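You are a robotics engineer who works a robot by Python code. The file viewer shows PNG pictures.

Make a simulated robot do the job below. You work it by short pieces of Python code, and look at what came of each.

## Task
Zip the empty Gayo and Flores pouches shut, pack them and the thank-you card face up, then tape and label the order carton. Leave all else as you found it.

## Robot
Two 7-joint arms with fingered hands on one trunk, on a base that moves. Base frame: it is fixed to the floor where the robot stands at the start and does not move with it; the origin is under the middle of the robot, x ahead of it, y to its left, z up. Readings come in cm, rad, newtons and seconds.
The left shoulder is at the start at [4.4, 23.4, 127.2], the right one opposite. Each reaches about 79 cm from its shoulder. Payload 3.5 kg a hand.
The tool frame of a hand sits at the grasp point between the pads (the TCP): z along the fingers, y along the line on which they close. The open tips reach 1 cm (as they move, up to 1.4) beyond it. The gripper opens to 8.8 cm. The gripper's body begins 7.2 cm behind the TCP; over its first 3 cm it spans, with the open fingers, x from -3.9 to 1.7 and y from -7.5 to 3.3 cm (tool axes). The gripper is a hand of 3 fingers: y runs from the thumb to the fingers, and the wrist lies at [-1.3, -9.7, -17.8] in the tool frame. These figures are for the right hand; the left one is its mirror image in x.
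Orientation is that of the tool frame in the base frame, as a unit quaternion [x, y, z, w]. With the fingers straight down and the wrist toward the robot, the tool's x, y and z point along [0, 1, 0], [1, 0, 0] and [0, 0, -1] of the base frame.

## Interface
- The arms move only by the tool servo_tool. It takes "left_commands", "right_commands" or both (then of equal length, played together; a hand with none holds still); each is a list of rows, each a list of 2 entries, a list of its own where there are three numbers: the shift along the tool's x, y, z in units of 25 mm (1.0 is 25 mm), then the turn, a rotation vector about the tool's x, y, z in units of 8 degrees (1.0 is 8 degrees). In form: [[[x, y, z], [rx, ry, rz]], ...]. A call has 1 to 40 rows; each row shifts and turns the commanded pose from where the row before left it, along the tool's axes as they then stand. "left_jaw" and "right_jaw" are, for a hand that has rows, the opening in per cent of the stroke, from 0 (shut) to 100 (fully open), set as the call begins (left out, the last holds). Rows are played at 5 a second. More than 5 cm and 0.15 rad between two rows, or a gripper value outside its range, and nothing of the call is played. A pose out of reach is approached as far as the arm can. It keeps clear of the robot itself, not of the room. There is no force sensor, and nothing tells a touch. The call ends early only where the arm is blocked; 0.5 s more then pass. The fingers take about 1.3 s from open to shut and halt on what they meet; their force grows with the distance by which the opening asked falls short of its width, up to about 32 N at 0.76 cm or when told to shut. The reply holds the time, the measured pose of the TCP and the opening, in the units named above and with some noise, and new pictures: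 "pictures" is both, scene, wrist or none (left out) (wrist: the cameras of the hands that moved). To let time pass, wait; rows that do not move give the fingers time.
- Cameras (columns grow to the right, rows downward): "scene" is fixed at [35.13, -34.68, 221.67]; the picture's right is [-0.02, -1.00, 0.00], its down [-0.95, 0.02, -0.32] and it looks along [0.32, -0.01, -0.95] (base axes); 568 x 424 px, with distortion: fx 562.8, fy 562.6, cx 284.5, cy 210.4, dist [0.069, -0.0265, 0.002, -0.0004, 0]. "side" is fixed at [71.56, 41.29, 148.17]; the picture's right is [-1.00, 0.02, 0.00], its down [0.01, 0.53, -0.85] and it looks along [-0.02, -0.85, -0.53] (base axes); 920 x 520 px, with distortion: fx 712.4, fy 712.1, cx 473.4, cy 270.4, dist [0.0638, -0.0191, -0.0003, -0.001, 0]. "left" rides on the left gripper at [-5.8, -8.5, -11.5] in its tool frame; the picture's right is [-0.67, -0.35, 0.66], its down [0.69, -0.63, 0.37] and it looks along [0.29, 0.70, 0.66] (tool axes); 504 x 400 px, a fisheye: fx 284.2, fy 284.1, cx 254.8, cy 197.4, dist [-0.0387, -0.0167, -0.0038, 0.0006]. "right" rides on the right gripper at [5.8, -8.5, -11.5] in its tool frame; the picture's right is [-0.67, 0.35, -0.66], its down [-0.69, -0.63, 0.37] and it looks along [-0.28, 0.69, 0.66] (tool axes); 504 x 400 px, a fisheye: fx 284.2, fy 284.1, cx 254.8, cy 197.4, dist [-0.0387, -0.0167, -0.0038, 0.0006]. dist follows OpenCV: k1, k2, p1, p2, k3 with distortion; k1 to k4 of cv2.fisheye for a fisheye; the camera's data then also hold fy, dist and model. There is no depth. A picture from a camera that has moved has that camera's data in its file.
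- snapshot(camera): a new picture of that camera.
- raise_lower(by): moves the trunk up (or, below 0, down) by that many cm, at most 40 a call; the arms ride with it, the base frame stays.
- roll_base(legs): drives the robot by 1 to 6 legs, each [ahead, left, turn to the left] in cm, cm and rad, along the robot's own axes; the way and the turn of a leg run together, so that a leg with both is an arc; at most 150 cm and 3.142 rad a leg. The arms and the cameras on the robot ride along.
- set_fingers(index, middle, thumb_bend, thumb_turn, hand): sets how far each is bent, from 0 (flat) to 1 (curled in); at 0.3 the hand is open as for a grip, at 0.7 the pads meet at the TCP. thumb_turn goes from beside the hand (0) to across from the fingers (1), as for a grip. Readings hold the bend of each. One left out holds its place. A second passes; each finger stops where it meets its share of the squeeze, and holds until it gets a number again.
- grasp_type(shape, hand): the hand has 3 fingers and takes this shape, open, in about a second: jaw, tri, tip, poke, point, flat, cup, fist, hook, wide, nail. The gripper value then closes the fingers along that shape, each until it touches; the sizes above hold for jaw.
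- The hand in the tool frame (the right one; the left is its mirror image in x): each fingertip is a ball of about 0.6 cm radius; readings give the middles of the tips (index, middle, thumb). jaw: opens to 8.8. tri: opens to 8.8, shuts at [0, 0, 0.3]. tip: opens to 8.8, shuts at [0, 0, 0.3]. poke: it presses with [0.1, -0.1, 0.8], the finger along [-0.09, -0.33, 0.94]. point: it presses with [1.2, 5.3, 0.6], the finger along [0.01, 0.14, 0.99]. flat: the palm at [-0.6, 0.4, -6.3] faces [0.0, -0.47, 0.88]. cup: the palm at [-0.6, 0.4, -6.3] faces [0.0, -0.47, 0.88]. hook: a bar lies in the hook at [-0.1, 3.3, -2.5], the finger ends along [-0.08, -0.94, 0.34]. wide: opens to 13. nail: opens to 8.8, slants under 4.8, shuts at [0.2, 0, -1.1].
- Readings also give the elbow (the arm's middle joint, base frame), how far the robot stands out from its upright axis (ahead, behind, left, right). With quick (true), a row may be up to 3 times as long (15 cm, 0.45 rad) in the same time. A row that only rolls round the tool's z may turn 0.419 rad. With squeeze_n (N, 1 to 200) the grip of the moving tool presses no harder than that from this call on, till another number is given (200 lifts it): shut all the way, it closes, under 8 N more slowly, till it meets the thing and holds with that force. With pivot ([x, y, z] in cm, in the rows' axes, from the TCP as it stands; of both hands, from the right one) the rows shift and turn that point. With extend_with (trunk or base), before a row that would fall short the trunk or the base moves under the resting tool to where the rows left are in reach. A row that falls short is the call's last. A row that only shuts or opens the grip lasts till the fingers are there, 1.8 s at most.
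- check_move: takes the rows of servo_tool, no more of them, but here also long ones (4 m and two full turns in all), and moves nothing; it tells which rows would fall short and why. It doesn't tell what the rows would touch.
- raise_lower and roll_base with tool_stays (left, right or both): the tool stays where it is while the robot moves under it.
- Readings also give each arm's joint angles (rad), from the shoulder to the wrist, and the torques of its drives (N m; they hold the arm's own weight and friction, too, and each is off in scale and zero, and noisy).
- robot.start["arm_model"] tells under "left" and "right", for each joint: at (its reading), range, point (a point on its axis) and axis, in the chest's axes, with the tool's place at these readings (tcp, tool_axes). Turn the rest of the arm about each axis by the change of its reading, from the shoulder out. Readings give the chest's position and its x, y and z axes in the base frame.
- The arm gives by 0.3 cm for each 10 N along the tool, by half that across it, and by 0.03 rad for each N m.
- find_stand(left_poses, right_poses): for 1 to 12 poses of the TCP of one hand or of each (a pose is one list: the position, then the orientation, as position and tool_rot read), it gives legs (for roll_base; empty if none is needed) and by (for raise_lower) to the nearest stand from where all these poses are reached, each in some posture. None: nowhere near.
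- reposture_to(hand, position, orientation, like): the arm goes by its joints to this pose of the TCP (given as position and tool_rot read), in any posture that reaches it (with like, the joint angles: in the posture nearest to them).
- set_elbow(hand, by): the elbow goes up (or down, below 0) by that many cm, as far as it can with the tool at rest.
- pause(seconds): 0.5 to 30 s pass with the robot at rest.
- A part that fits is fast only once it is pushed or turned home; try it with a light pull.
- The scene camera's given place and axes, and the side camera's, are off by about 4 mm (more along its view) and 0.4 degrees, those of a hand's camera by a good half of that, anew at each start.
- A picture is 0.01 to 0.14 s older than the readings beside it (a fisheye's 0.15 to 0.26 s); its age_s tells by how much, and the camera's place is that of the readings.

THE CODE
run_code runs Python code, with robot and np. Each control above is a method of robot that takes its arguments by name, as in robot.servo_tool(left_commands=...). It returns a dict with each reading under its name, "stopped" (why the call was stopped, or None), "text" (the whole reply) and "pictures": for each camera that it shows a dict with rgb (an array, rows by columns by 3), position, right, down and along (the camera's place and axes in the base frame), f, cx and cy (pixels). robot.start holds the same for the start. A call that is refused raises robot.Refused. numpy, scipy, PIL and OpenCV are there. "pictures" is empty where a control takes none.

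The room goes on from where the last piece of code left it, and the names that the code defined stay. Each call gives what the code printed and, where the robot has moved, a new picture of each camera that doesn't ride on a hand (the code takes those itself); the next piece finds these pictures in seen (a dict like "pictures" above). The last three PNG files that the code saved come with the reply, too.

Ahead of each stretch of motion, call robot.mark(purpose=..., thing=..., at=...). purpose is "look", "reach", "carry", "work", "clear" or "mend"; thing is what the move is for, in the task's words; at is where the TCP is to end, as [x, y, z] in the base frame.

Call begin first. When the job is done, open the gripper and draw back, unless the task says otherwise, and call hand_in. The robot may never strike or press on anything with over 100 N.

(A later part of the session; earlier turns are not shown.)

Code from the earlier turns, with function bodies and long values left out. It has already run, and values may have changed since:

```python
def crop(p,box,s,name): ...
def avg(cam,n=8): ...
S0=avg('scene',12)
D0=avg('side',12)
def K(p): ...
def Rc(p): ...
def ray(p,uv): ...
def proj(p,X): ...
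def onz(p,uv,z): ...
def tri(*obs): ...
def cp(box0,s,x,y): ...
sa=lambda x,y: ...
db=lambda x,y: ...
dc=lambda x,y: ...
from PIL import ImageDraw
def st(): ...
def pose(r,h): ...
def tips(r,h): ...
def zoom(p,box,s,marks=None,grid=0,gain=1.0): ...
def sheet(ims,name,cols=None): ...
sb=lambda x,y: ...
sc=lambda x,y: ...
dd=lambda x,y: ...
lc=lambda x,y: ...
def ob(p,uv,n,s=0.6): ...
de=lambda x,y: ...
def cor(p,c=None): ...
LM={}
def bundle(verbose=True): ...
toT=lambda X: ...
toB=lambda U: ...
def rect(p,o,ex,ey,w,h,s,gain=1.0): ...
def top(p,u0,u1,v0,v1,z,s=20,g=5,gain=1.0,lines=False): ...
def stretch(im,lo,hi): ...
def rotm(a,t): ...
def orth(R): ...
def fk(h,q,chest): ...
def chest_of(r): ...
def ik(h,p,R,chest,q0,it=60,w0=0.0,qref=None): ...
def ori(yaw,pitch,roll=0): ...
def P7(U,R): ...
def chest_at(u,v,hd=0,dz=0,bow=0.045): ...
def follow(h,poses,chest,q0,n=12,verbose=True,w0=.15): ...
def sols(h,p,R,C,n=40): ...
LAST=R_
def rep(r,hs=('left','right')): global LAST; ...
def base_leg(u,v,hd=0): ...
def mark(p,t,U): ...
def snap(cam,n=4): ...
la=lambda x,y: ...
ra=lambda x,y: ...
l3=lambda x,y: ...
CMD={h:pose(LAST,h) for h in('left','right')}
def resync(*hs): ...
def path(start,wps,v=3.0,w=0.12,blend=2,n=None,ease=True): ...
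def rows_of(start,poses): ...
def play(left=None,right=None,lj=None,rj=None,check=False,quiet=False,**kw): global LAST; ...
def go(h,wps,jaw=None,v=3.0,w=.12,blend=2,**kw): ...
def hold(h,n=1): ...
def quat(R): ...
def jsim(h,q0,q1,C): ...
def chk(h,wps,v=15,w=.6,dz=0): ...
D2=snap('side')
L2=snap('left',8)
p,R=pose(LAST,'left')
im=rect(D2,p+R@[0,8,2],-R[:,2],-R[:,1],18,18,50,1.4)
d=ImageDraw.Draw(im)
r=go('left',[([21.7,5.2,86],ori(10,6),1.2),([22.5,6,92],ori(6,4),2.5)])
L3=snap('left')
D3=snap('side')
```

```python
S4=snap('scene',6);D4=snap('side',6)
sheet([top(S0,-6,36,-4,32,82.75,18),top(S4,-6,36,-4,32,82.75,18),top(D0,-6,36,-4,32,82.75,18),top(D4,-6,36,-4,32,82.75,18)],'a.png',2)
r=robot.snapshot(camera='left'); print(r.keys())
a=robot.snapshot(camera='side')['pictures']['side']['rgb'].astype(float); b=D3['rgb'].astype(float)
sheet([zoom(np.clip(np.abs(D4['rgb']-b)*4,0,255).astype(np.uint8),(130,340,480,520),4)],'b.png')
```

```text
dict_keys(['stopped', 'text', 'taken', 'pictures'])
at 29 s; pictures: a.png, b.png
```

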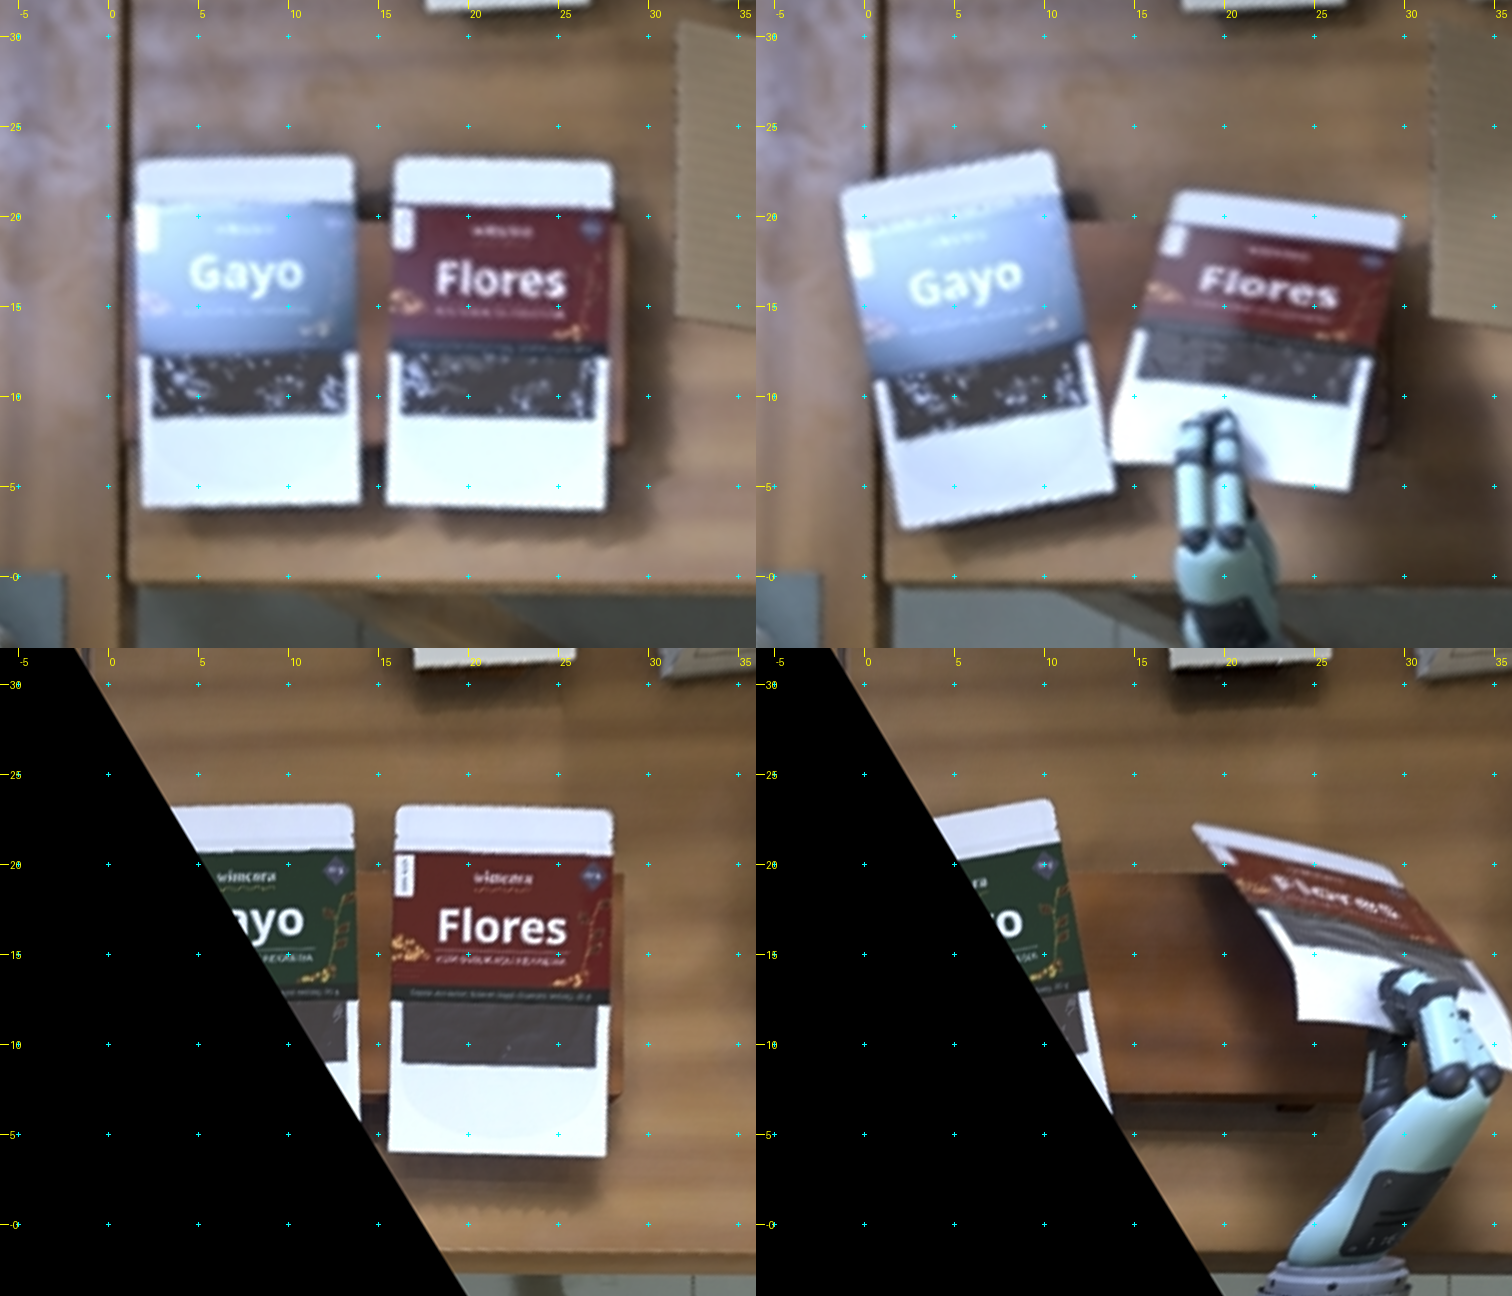

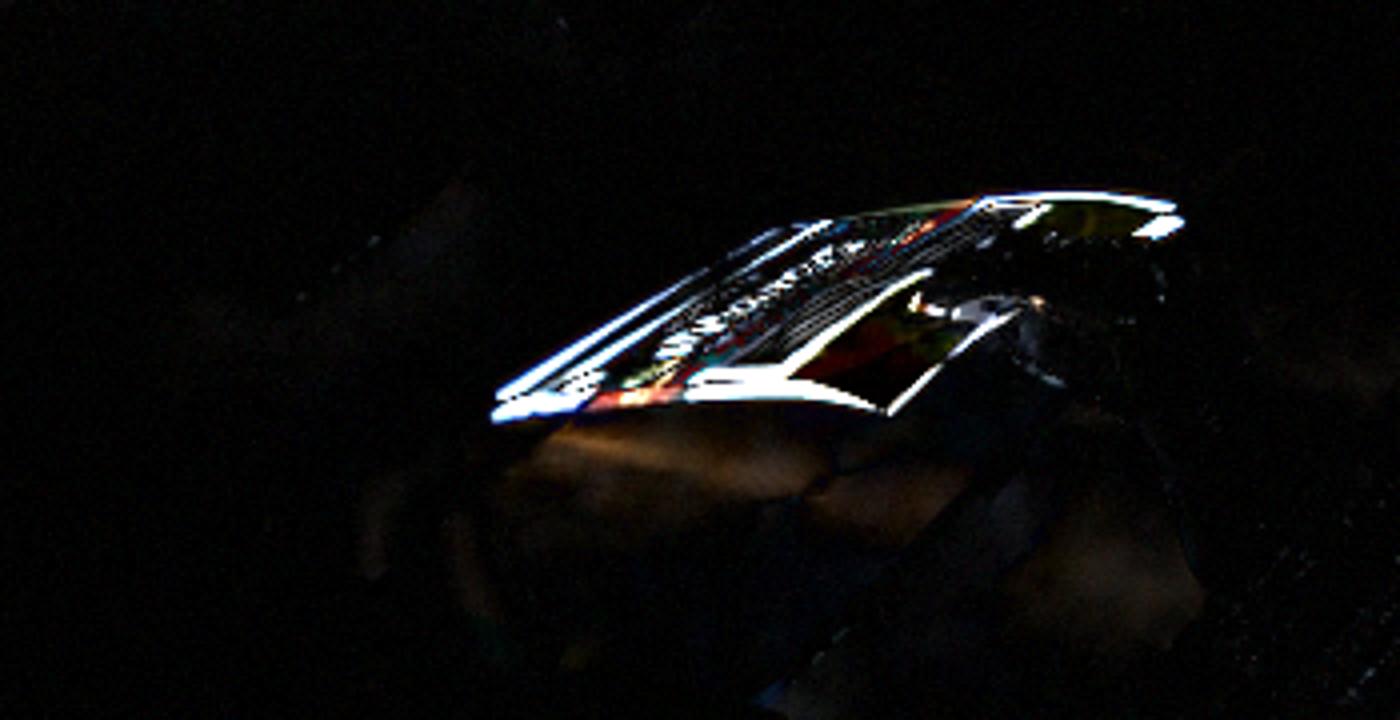

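```python
mark('mend','Flores pouch',[21.8,1.6,83.2])
r=go('left',[([22,3.5,87],ori(10,6),2.0),([21.8,1.6,83.2],ori(13,3),1.2)],squeeze_n=5)
print(r['left_fingertips'])
def look(boxL=(100,80,504,400),boxD=(200,340,480,520)):
    global Ls_,Ds_,Ss_
    Ls_=snap('left',1);Ds_=snap('side',2);Ss_=snap('scene',2)
    sheet([zoom(Ls_,boxL,2,None,50,1.4),top(Ss_,-2,36,-6,26,82.75,20),zoom(Ds_,boxD,4,None,20)],'a.png',2)
look()
```

```text
t 31.1 stopped: None
  left tcp [21.83  1.46 83.01] z [-0.23  0.97 -0.06] y [-0.01  0.06  1.  ] w 0.0 bend [0.71, 0.72, 0.7, 1.0] 
     q [-0.28  0.53 -0.55  1.74 -1.82 -1.52  2.88] elb [ 13. -38.  90.]
   off left [ 0.03 -0.14 -0.19] [-0.25 -0.06  0.08]
[[-0.57, -0.04, 0.22], [0.96, -0.21, 0.29], [0.18, -0.17, 0.2]]
at 32 s; pictures: scene, side, a.png
```

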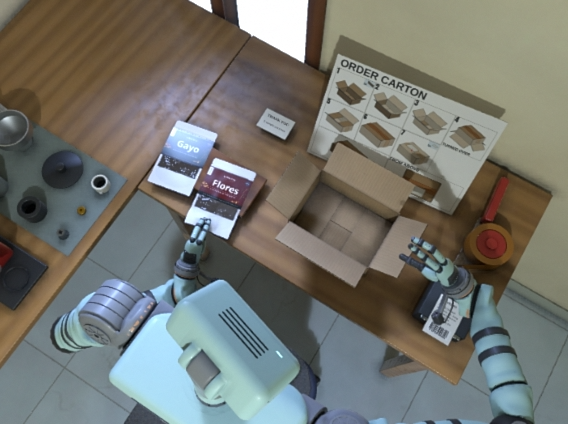

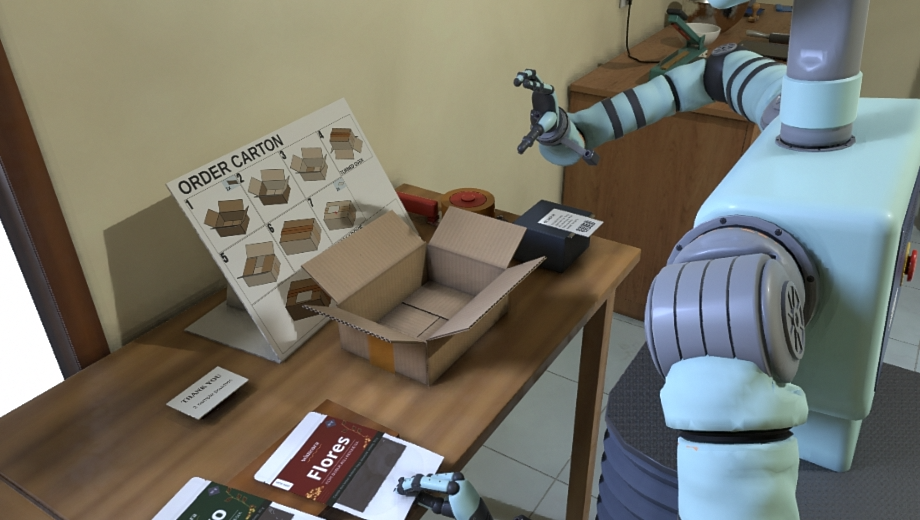

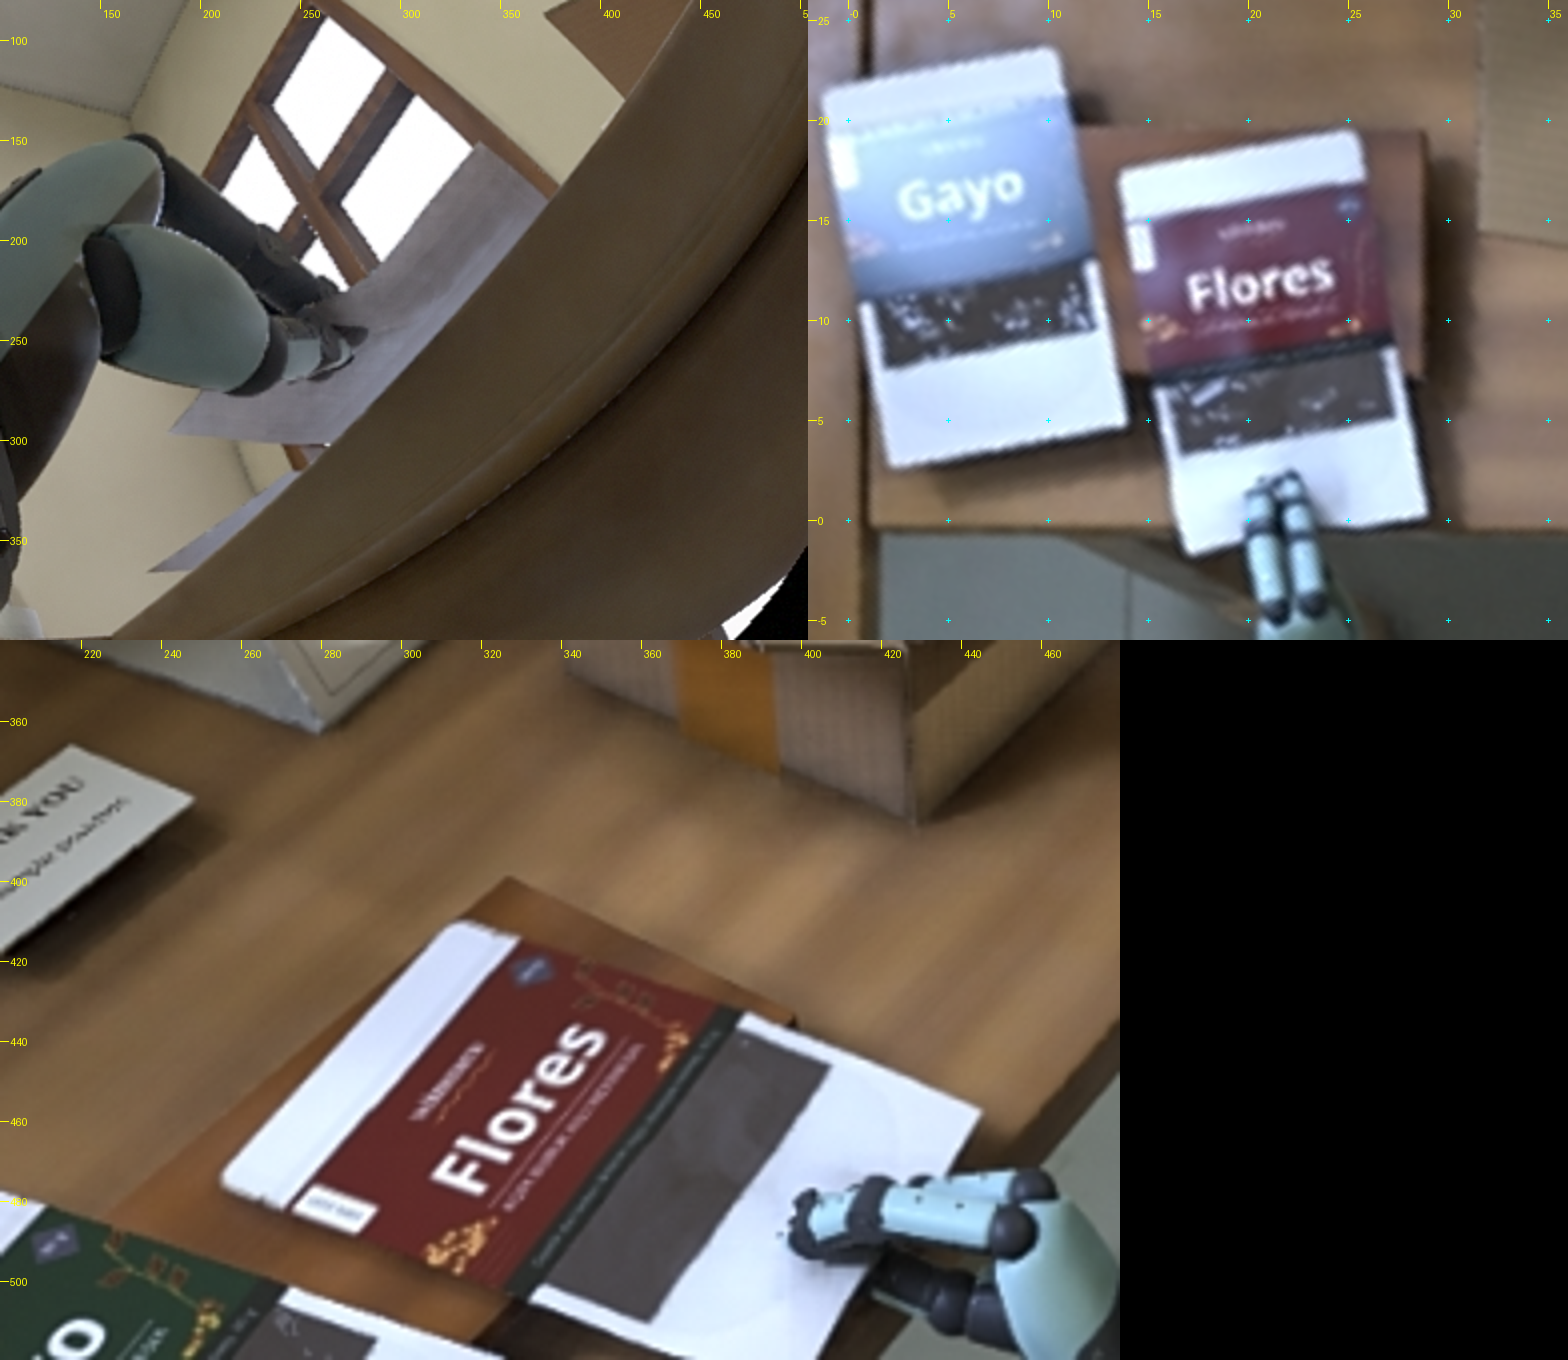

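```python
r=play(left=hold('left',3),lj=7)
print(r['left_fingertips'])
look()
```

```text
t 35.7 stopped: None
  left tcp [21.81  1.46 83.03] z [-0.23  0.97 -0.06] y [-0.01  0.06  1.  ] w 0.81 bend [0.7, 0.69, 0.76, 1.0] 
     q [-0.28  0.53 -0.55  1.74 -1.81 -1.52  2.88] elb [ 13. -38.  90.]
   off left [ 0.01 -0.14 -0.17] [-0.25 -0.06  0.08]
[[-0.51, 0.75, 0.24], [0.87, 0.85, 0.15], [-0.1, -0.27, -0.01]]
at 37 s; pictures: scene, side, a.png
```

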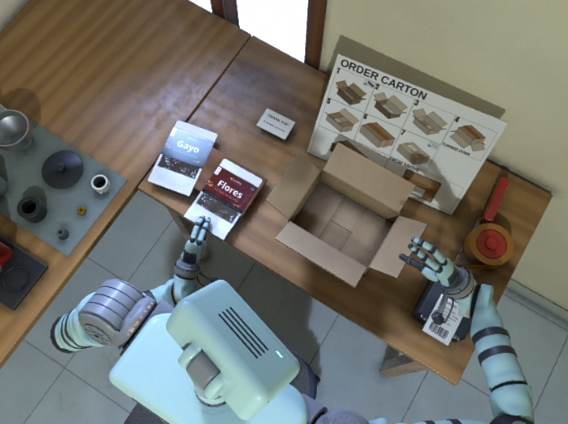

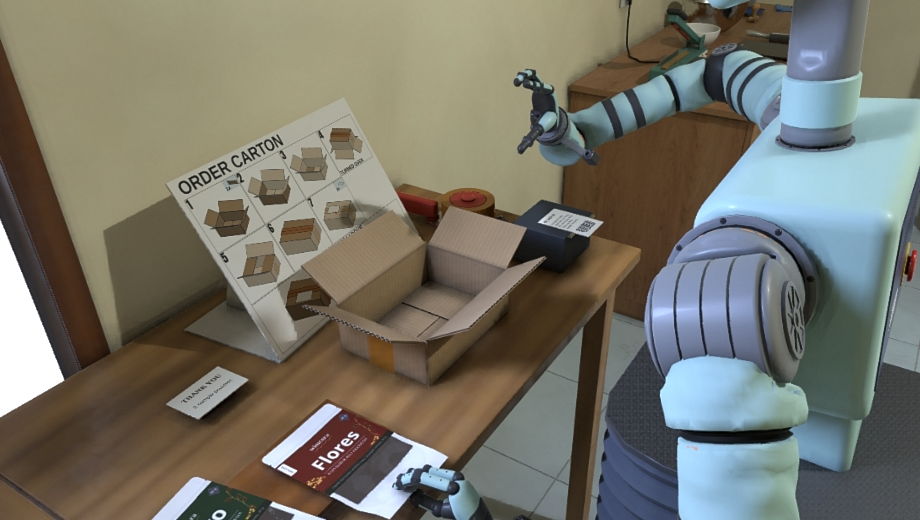

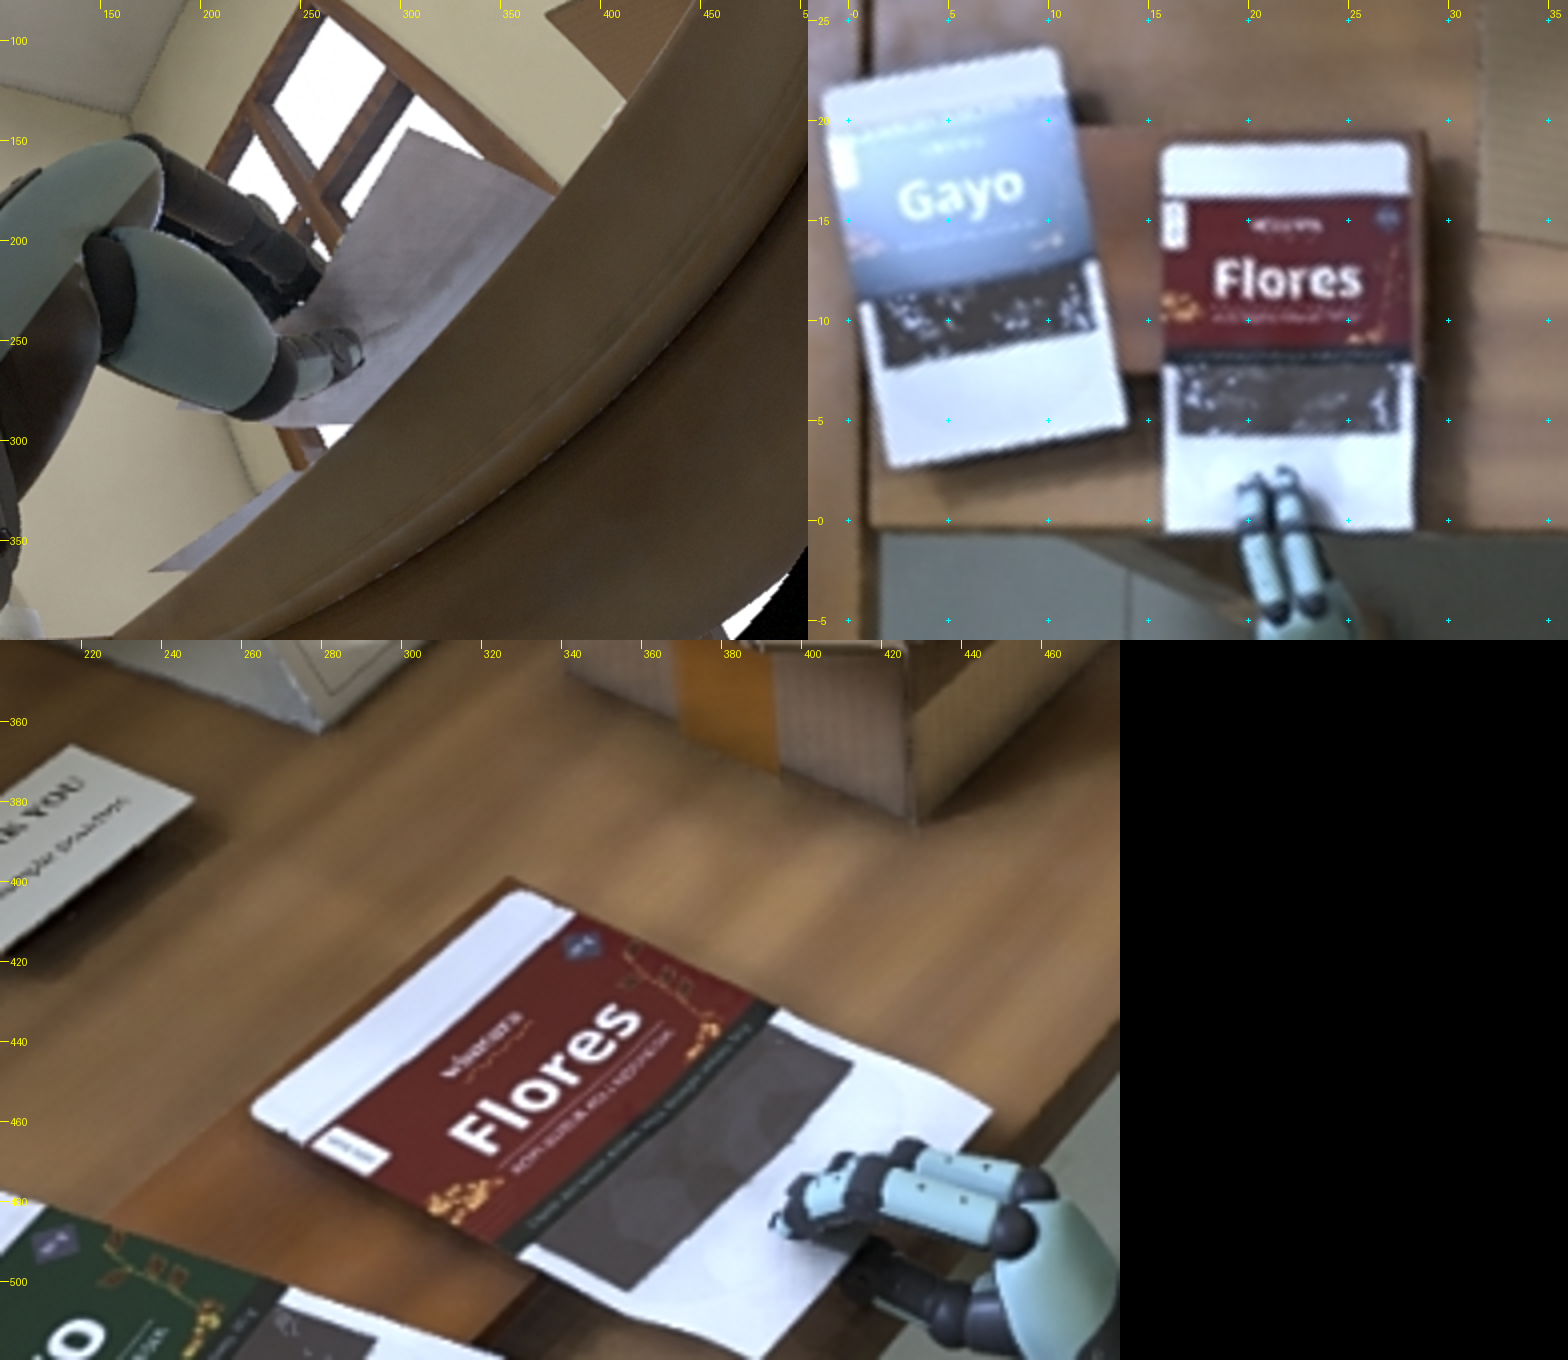

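```python
r=play(left=hold('left',4),lj=20)
print(r['left_fingertips'])
look()
```

```text
t 40.9 stopped: None
  left tcp [21.81  1.46 83.03] z [-0.22  0.97 -0.05] y [-0.01  0.05  1.  ] w 1.51 bend [0.67, 0.66, 0.64, 1.0] 
     q [-0.28  0.53 -0.55  1.74 -1.81 -1.52  2.88] elb [ 13. -38.  90.]
   off left [ 0.01 -0.14 -0.17] [-0.15 -0.01 -0.03]
[[-0.54, 1.0, 0.24], [0.86, 1.15, 0.29], [0.04, -0.86, 0.13]]
at 43 s; pictures: scene, side, a.png
```

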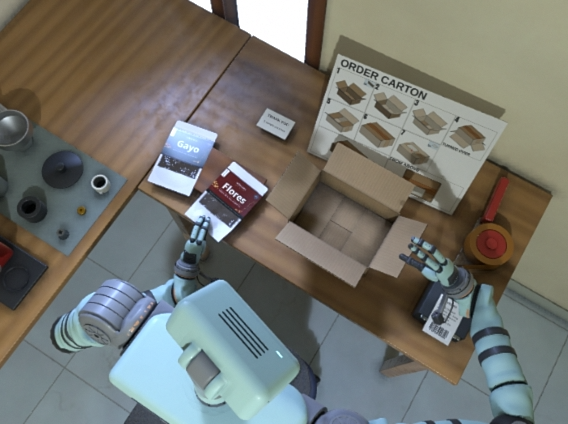

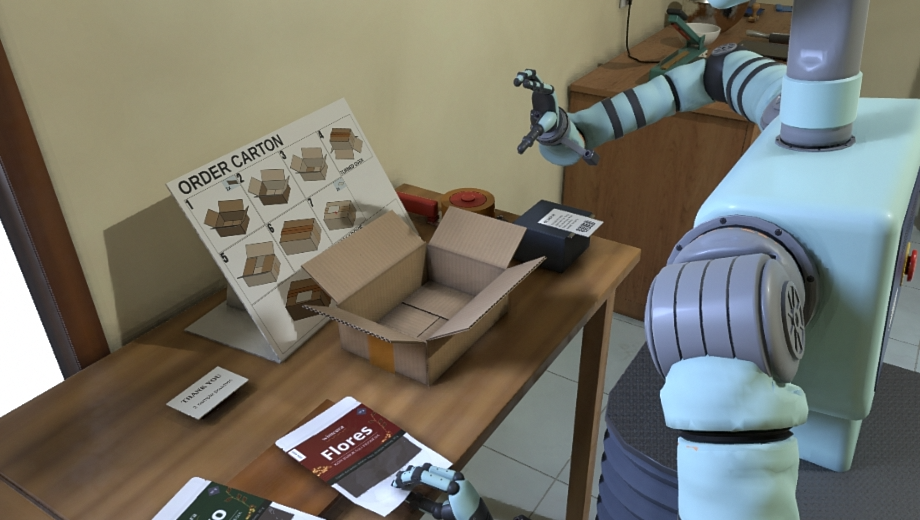

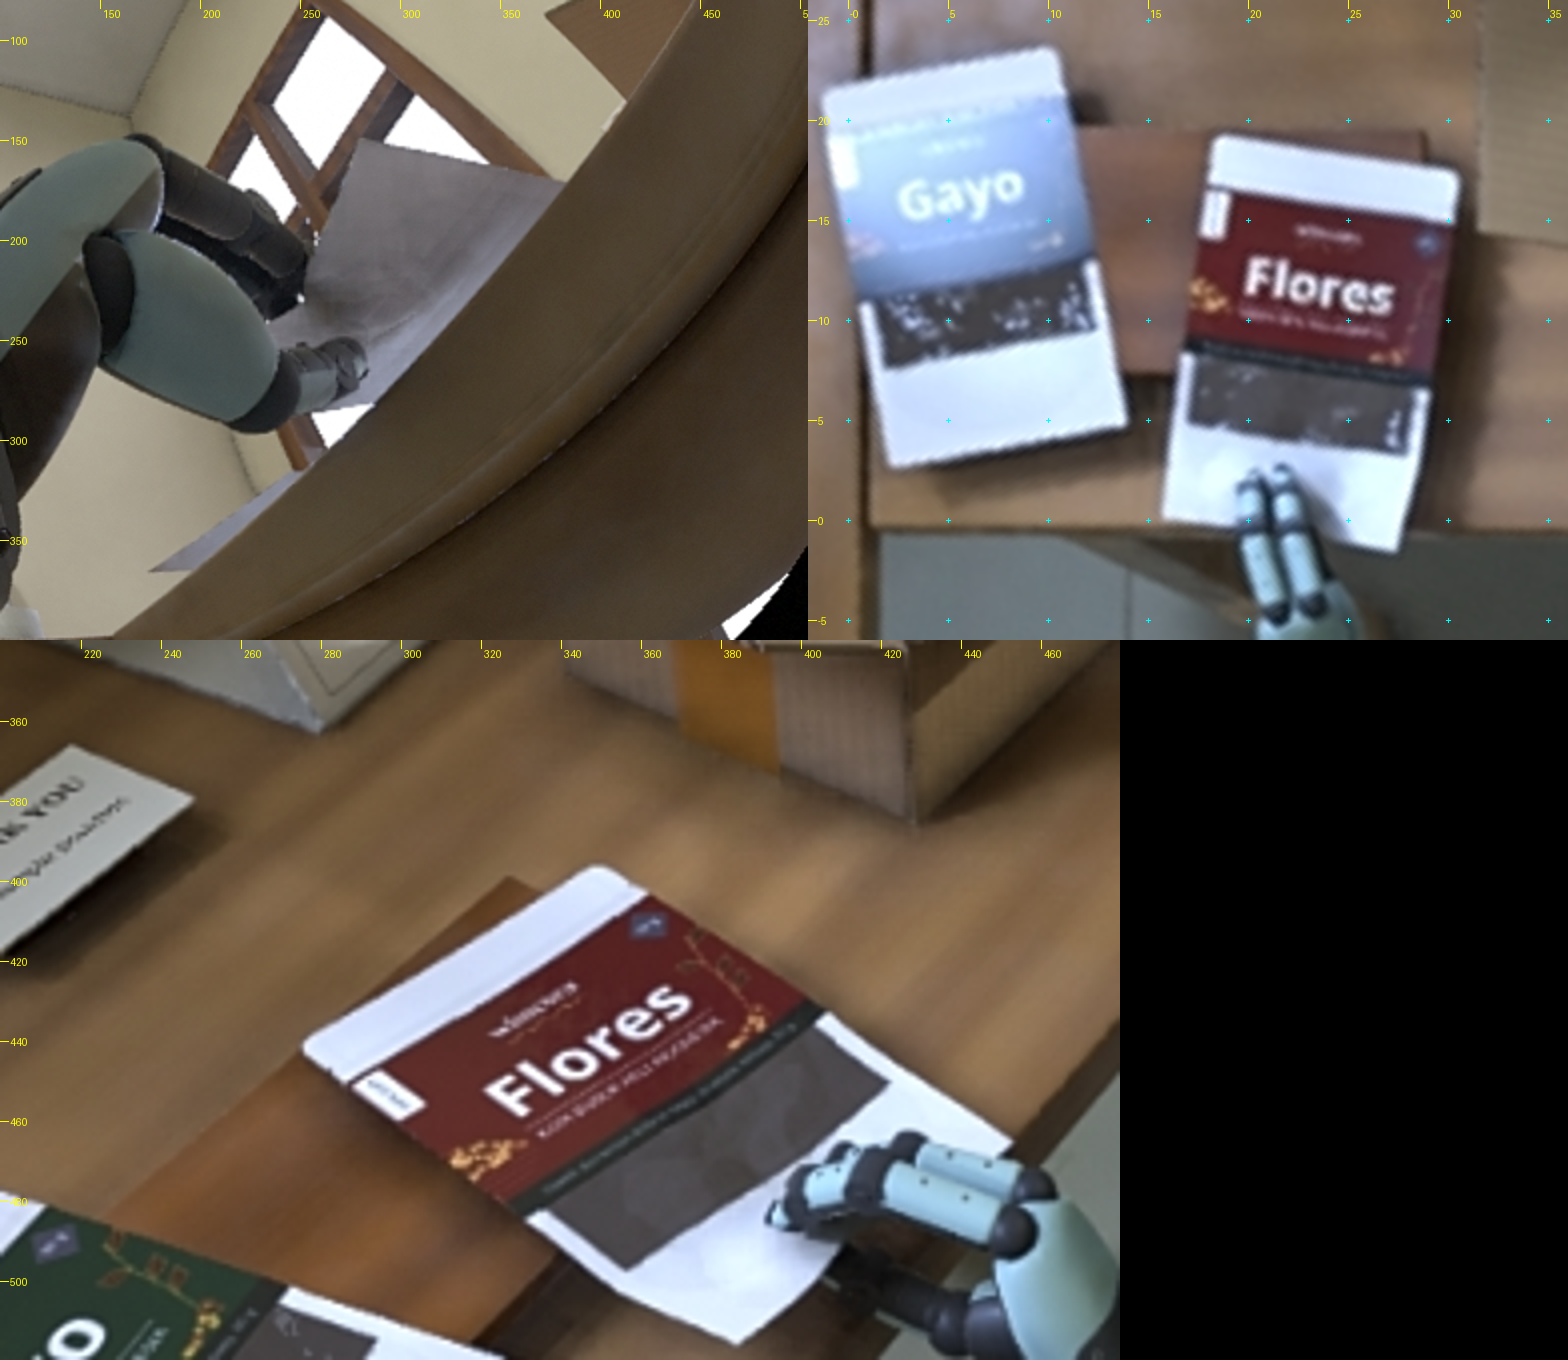

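```python
mark('mend','Flores pouch',[21.2,4.2,84.3])
r=go('left',[([21.2,4.2,84.3],ori(17,12))],v=1.0,w=.06,blend=1)
print(r['left_fingertips'])
r=play(left=hold('left',4),lj=48,squeeze_n=200)
print(r['left_fingertips'])
look()
```

```text
t 44.0 stopped: None
  left tcp [21.13  4.12 84.13] z [-0.29  0.93 -0.21] y [-0.06  0.2   0.98] w 1.4 bend [0.66, 0.66, 0.64, 1.0] 
     q [-0.28  0.53 -0.51  1.9  -1.67 -1.3   2.58] elb [ 12. -38.  90.]
   off left [-0.07 -0.08 -0.17] [-0.35 -0.06  0.12]
[[-0.44, 1.13, 0.33], [0.88, 1.06, 0.32], [0.07, -0.97, 0.11]]
t 46.1 stopped: None
  left tcp [21.14  4.11 84.13] z [-0.28  0.94 -0.21] y [-0.06  0.2   0.98] w 2.11 bend [0.66, 0.62, 0.63, 1.0] 
     q [-0.28  0.53 -0.51  1.9  -1.67 -1.3   2.58] elb [ 12. -38.  90.]
   off left [-0.06 -0.09 -0.17] [-0.17 -0.07 -0.17]
[[-0.52, 1.13, 0.21], [0.84, 1.6, 0.14], [-0.05, -0.84, -0.03]]
at 47 s; pictures: scene, side, a.png
```

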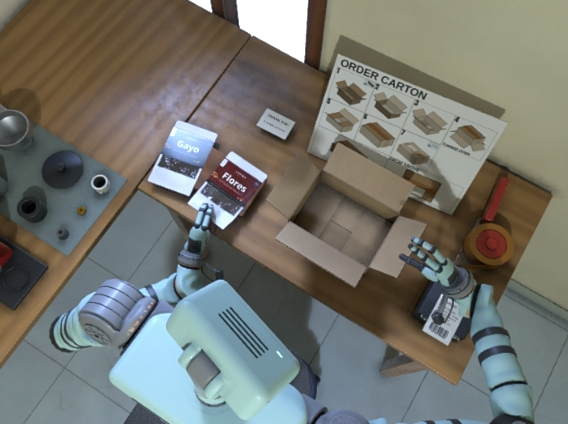

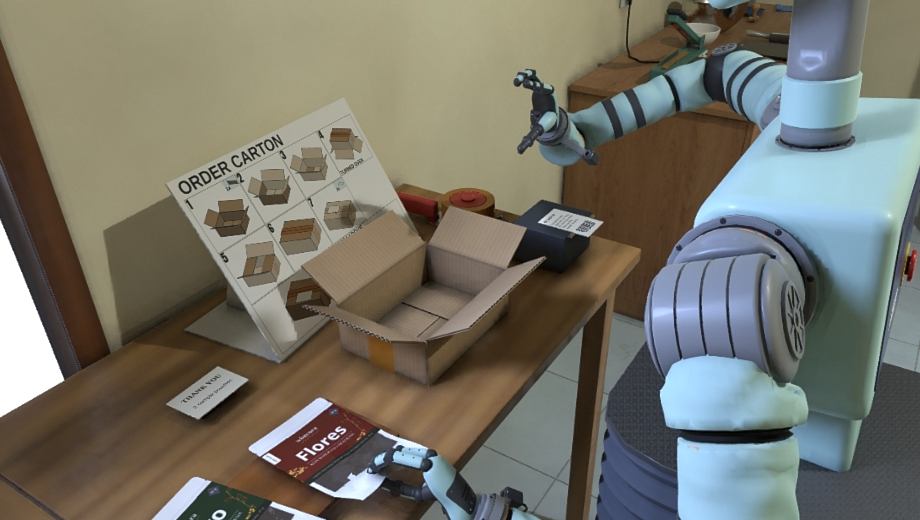

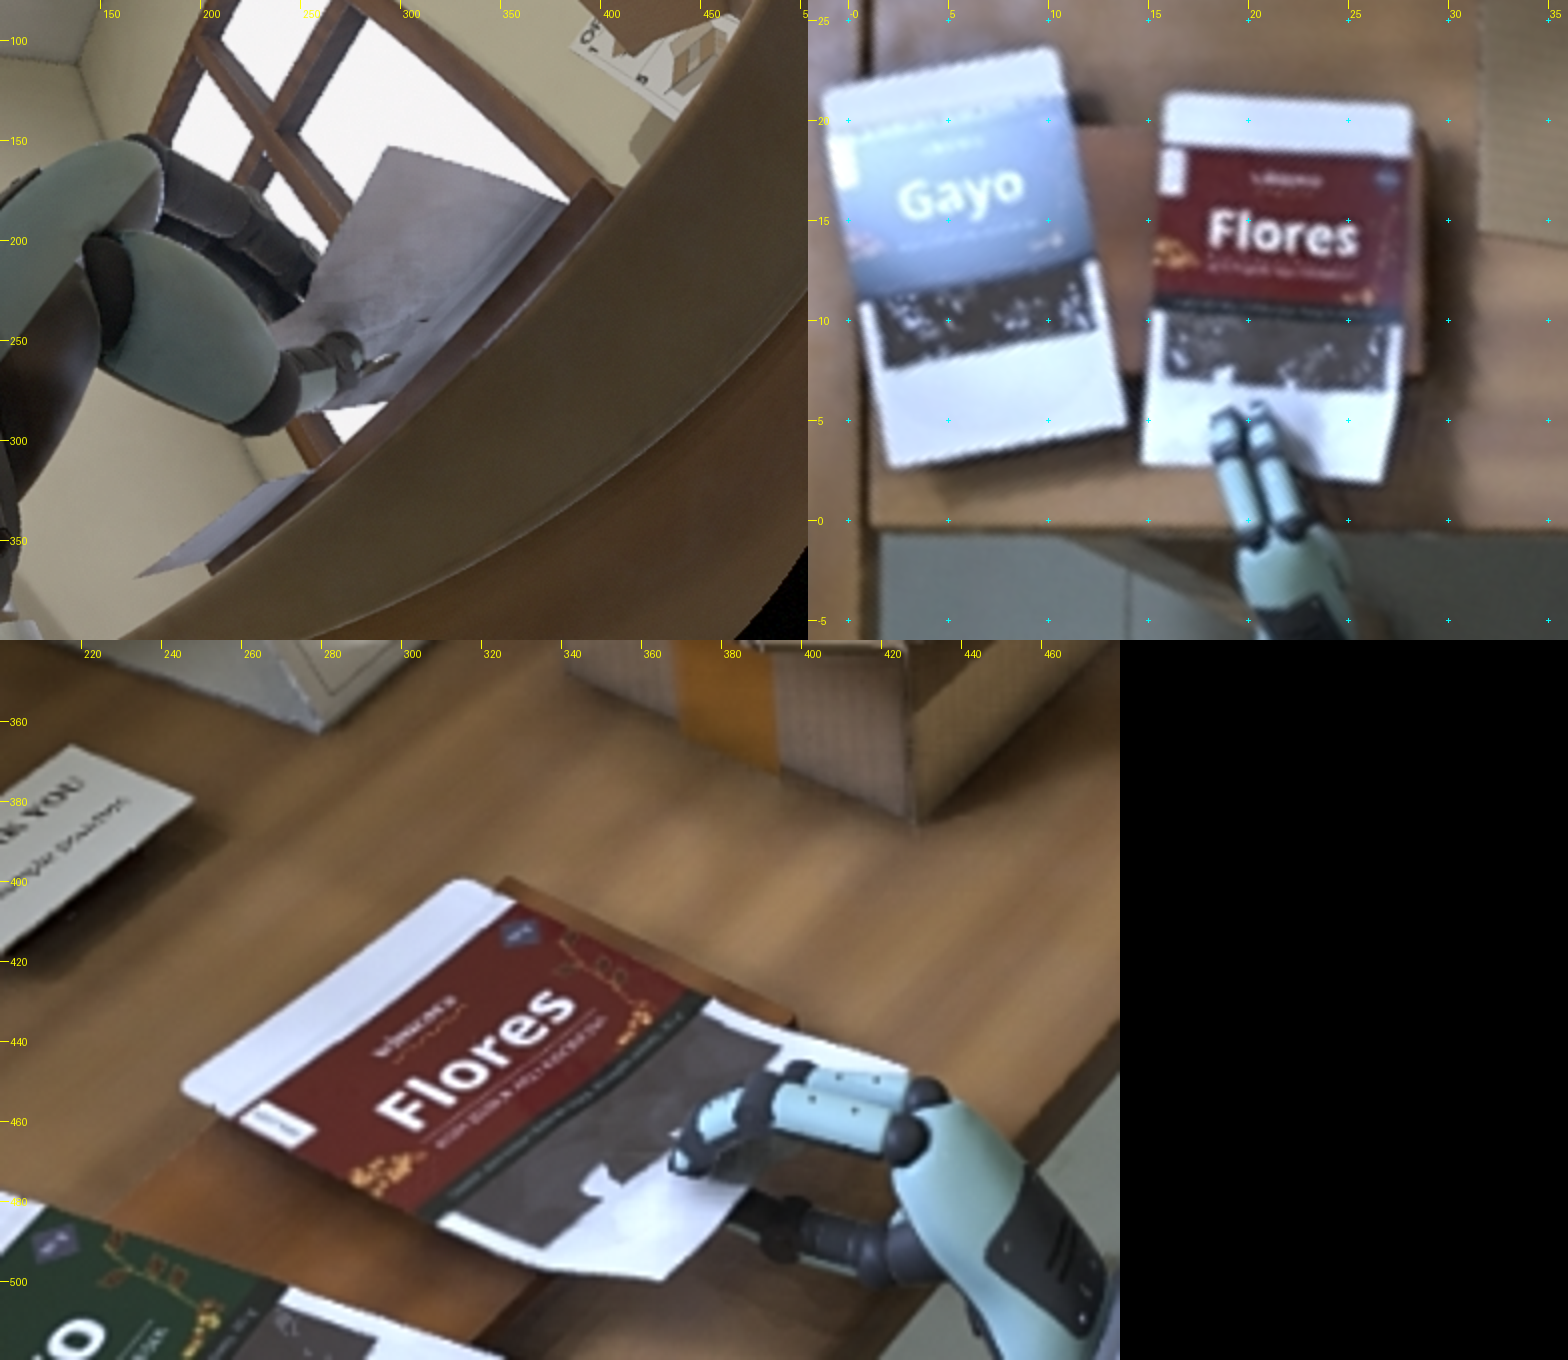

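```python
r=go('left',[([21.2,4.2,85.8],ori(17,14))],v=1.0,w=.06,blend=1)
r=play(left=hold('left',5),lj=100)
print(r['left_fingertips'])
look()
```

```text
t 50.5 stopped: None
  left tcp [21.39  4.21 85.67] z [-0.29  0.93 -0.25] y [-0.07  0.24  0.97] w 1.9 bend [0.64, 0.63, 0.62, 1.0] 
     q [-0.3   0.55 -0.5   1.99 -1.62 -1.24  2.48] elb [ 12. -38.  90.]
   off left [ 0.19  0.01 -0.13] [-0.35  0.09  0.23]
t 52.8 stopped: None
  left tcp [21.38  4.24 85.65] z [-0.28  0.93 -0.25] y [-0.07  0.24  0.97] w 7.89 bend [0.33, 0.31, 0.36, 0.97] 
     q [-0.3   0.55 -0.5   1.99 -1.62 -1.24  2.48] elb [ 12. -38.  90.]
   off left [ 0.18  0.04 -0.15] [-0.36  0.    0.08]
[[-0.52, 4.87, 0.2], [0.93, 4.89, 0.38], [0.02, -5.11, 0.12]]
at 54 s; pictures: scene, side, a.png
```

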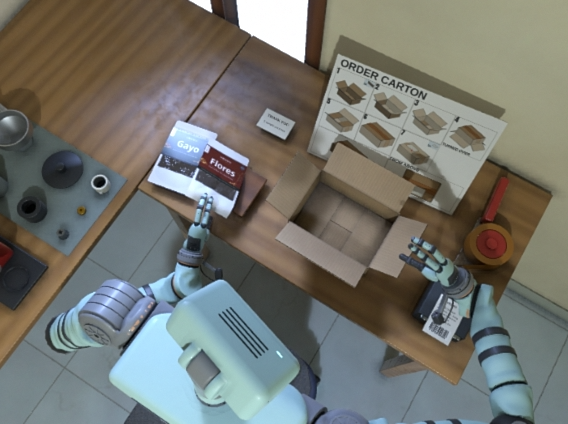

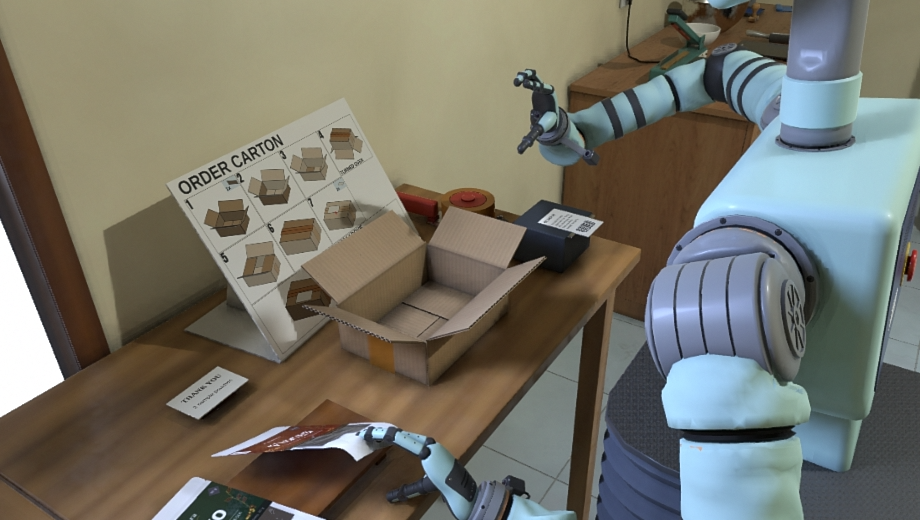

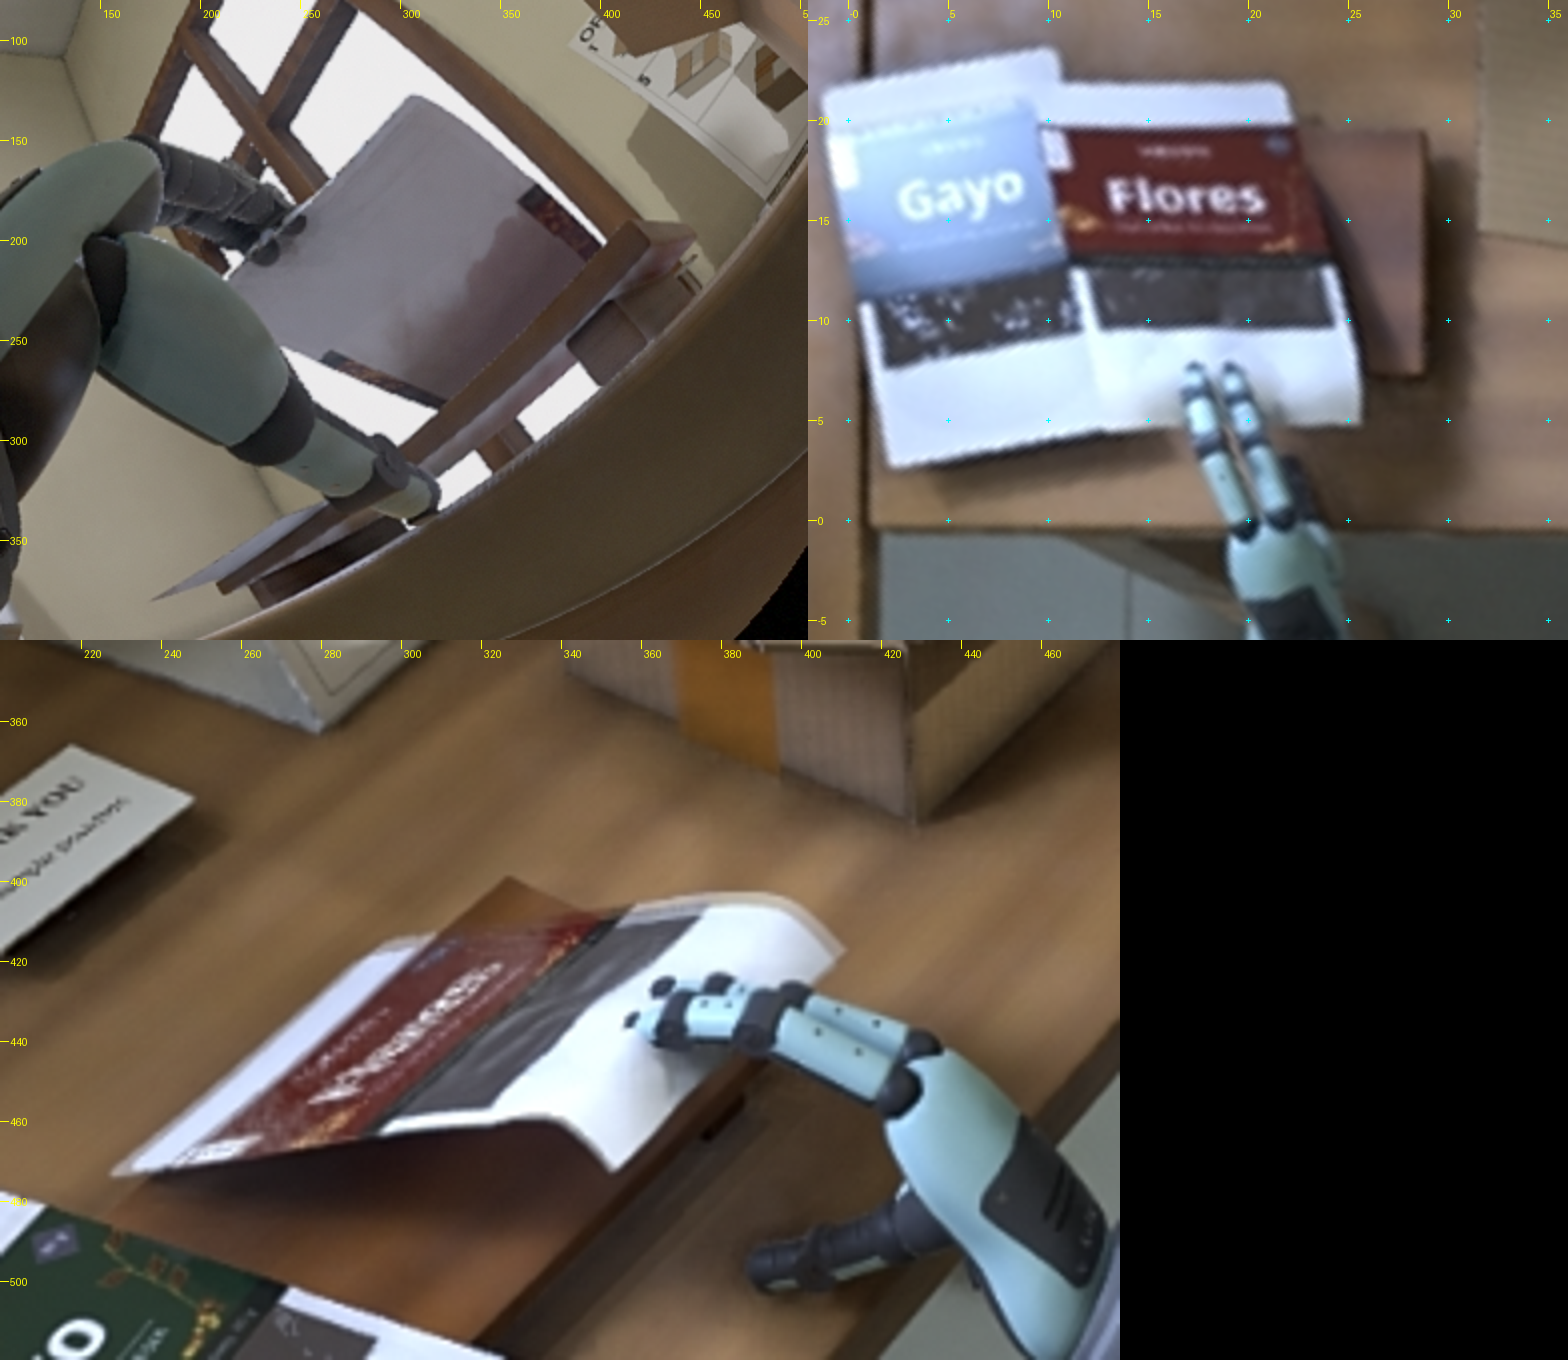

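```python
wl=[([21.8,0.8,83.7],ori(3,8),1.0)]
wr=[([48,6,106],ori(75,45)),([24,7.5,93],ori(60,80)),]
chk('right',wr+[([22,8.5,83.3],ori(60,80))]); chk('left',wl+[([21.8,-4,83.7],ori(3,8))])
mark('mend','Flores pouch',[22,8.5,83.3])
pl=path(CMD['left'],[(toB(x[0]),)+x[1:] for x in wl],1.0,.06,2)
pr=path(CMD['right'],[(toB(x[0]),)+x[1:] for x in wr],3.5,.13,2)
r=play(left=pl,right=pr,lj=35,rj=1)
print(r['left_fingertips'],r['right_fingertips'])
def look2(boxD=(200,320,520,520),tb=(-2,36,-6,26),z=82.75):
    global Ls_,Ds_,Ss_,Rs_
    Ls_=snap('left',1);Rs_=snap('right',1);Ds_=snap('side',1);Ss_=snap('scene',1)
    sheet([zoom(Ls_,(0,0,504,400),1.6,None,50,1.4),zoom(Rs_,(0,0,504,400),1.6,None,50,1.4),top(Ss_,*tb,z,18),zoom(Ds_,boxD,2.9,None,20)],'a.png',2)
look2()
```

```text
right wp rows [2, 4, 5] : every row is in reach
left wp rows [1, 2] : every row is in reach
t 59.0 stopped: None
  left tcp [21.85  0.67 83.61] z [-0.05  0.99 -0.15] y [-0.01  0.14  0.99] w 2.76 bend [0.56, 0.57, 0.58, 1.0] 
     q [-0.33  0.69 -0.57  1.86 -1.82 -1.39  2.91] elb [  9. -39.  92.]
  right tcp [23.87  7.44 92.8 ] z [-0.15  0.09 -0.99] y [-0.86  0.49  0.17] w 0.0 bend [0.72, 0.72, 0.76, 1.0] 
     q [ 1.71  0.08 -1.45  1.43 -2.51  0.93 -2.43] elb [ 64.   2. 114.]
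   off left [ 0.05 -0.13 -0.09] [-0.32 -0.37  0.06]
   off right [-0.13 -0.06 -0.2 ] [-0.06 -0.16  0.24]
[[-0.51, 2.18, 0.44], [0.86, 2.06, 0.31], [0.01, -2.17, 0.3]] [[0.53, -0.34, 0.07], [-0.9, 0.08, 0.19], [-0.16, 0.15, 0.02]]
at 60 s; pictures: scene, side, a.png
```

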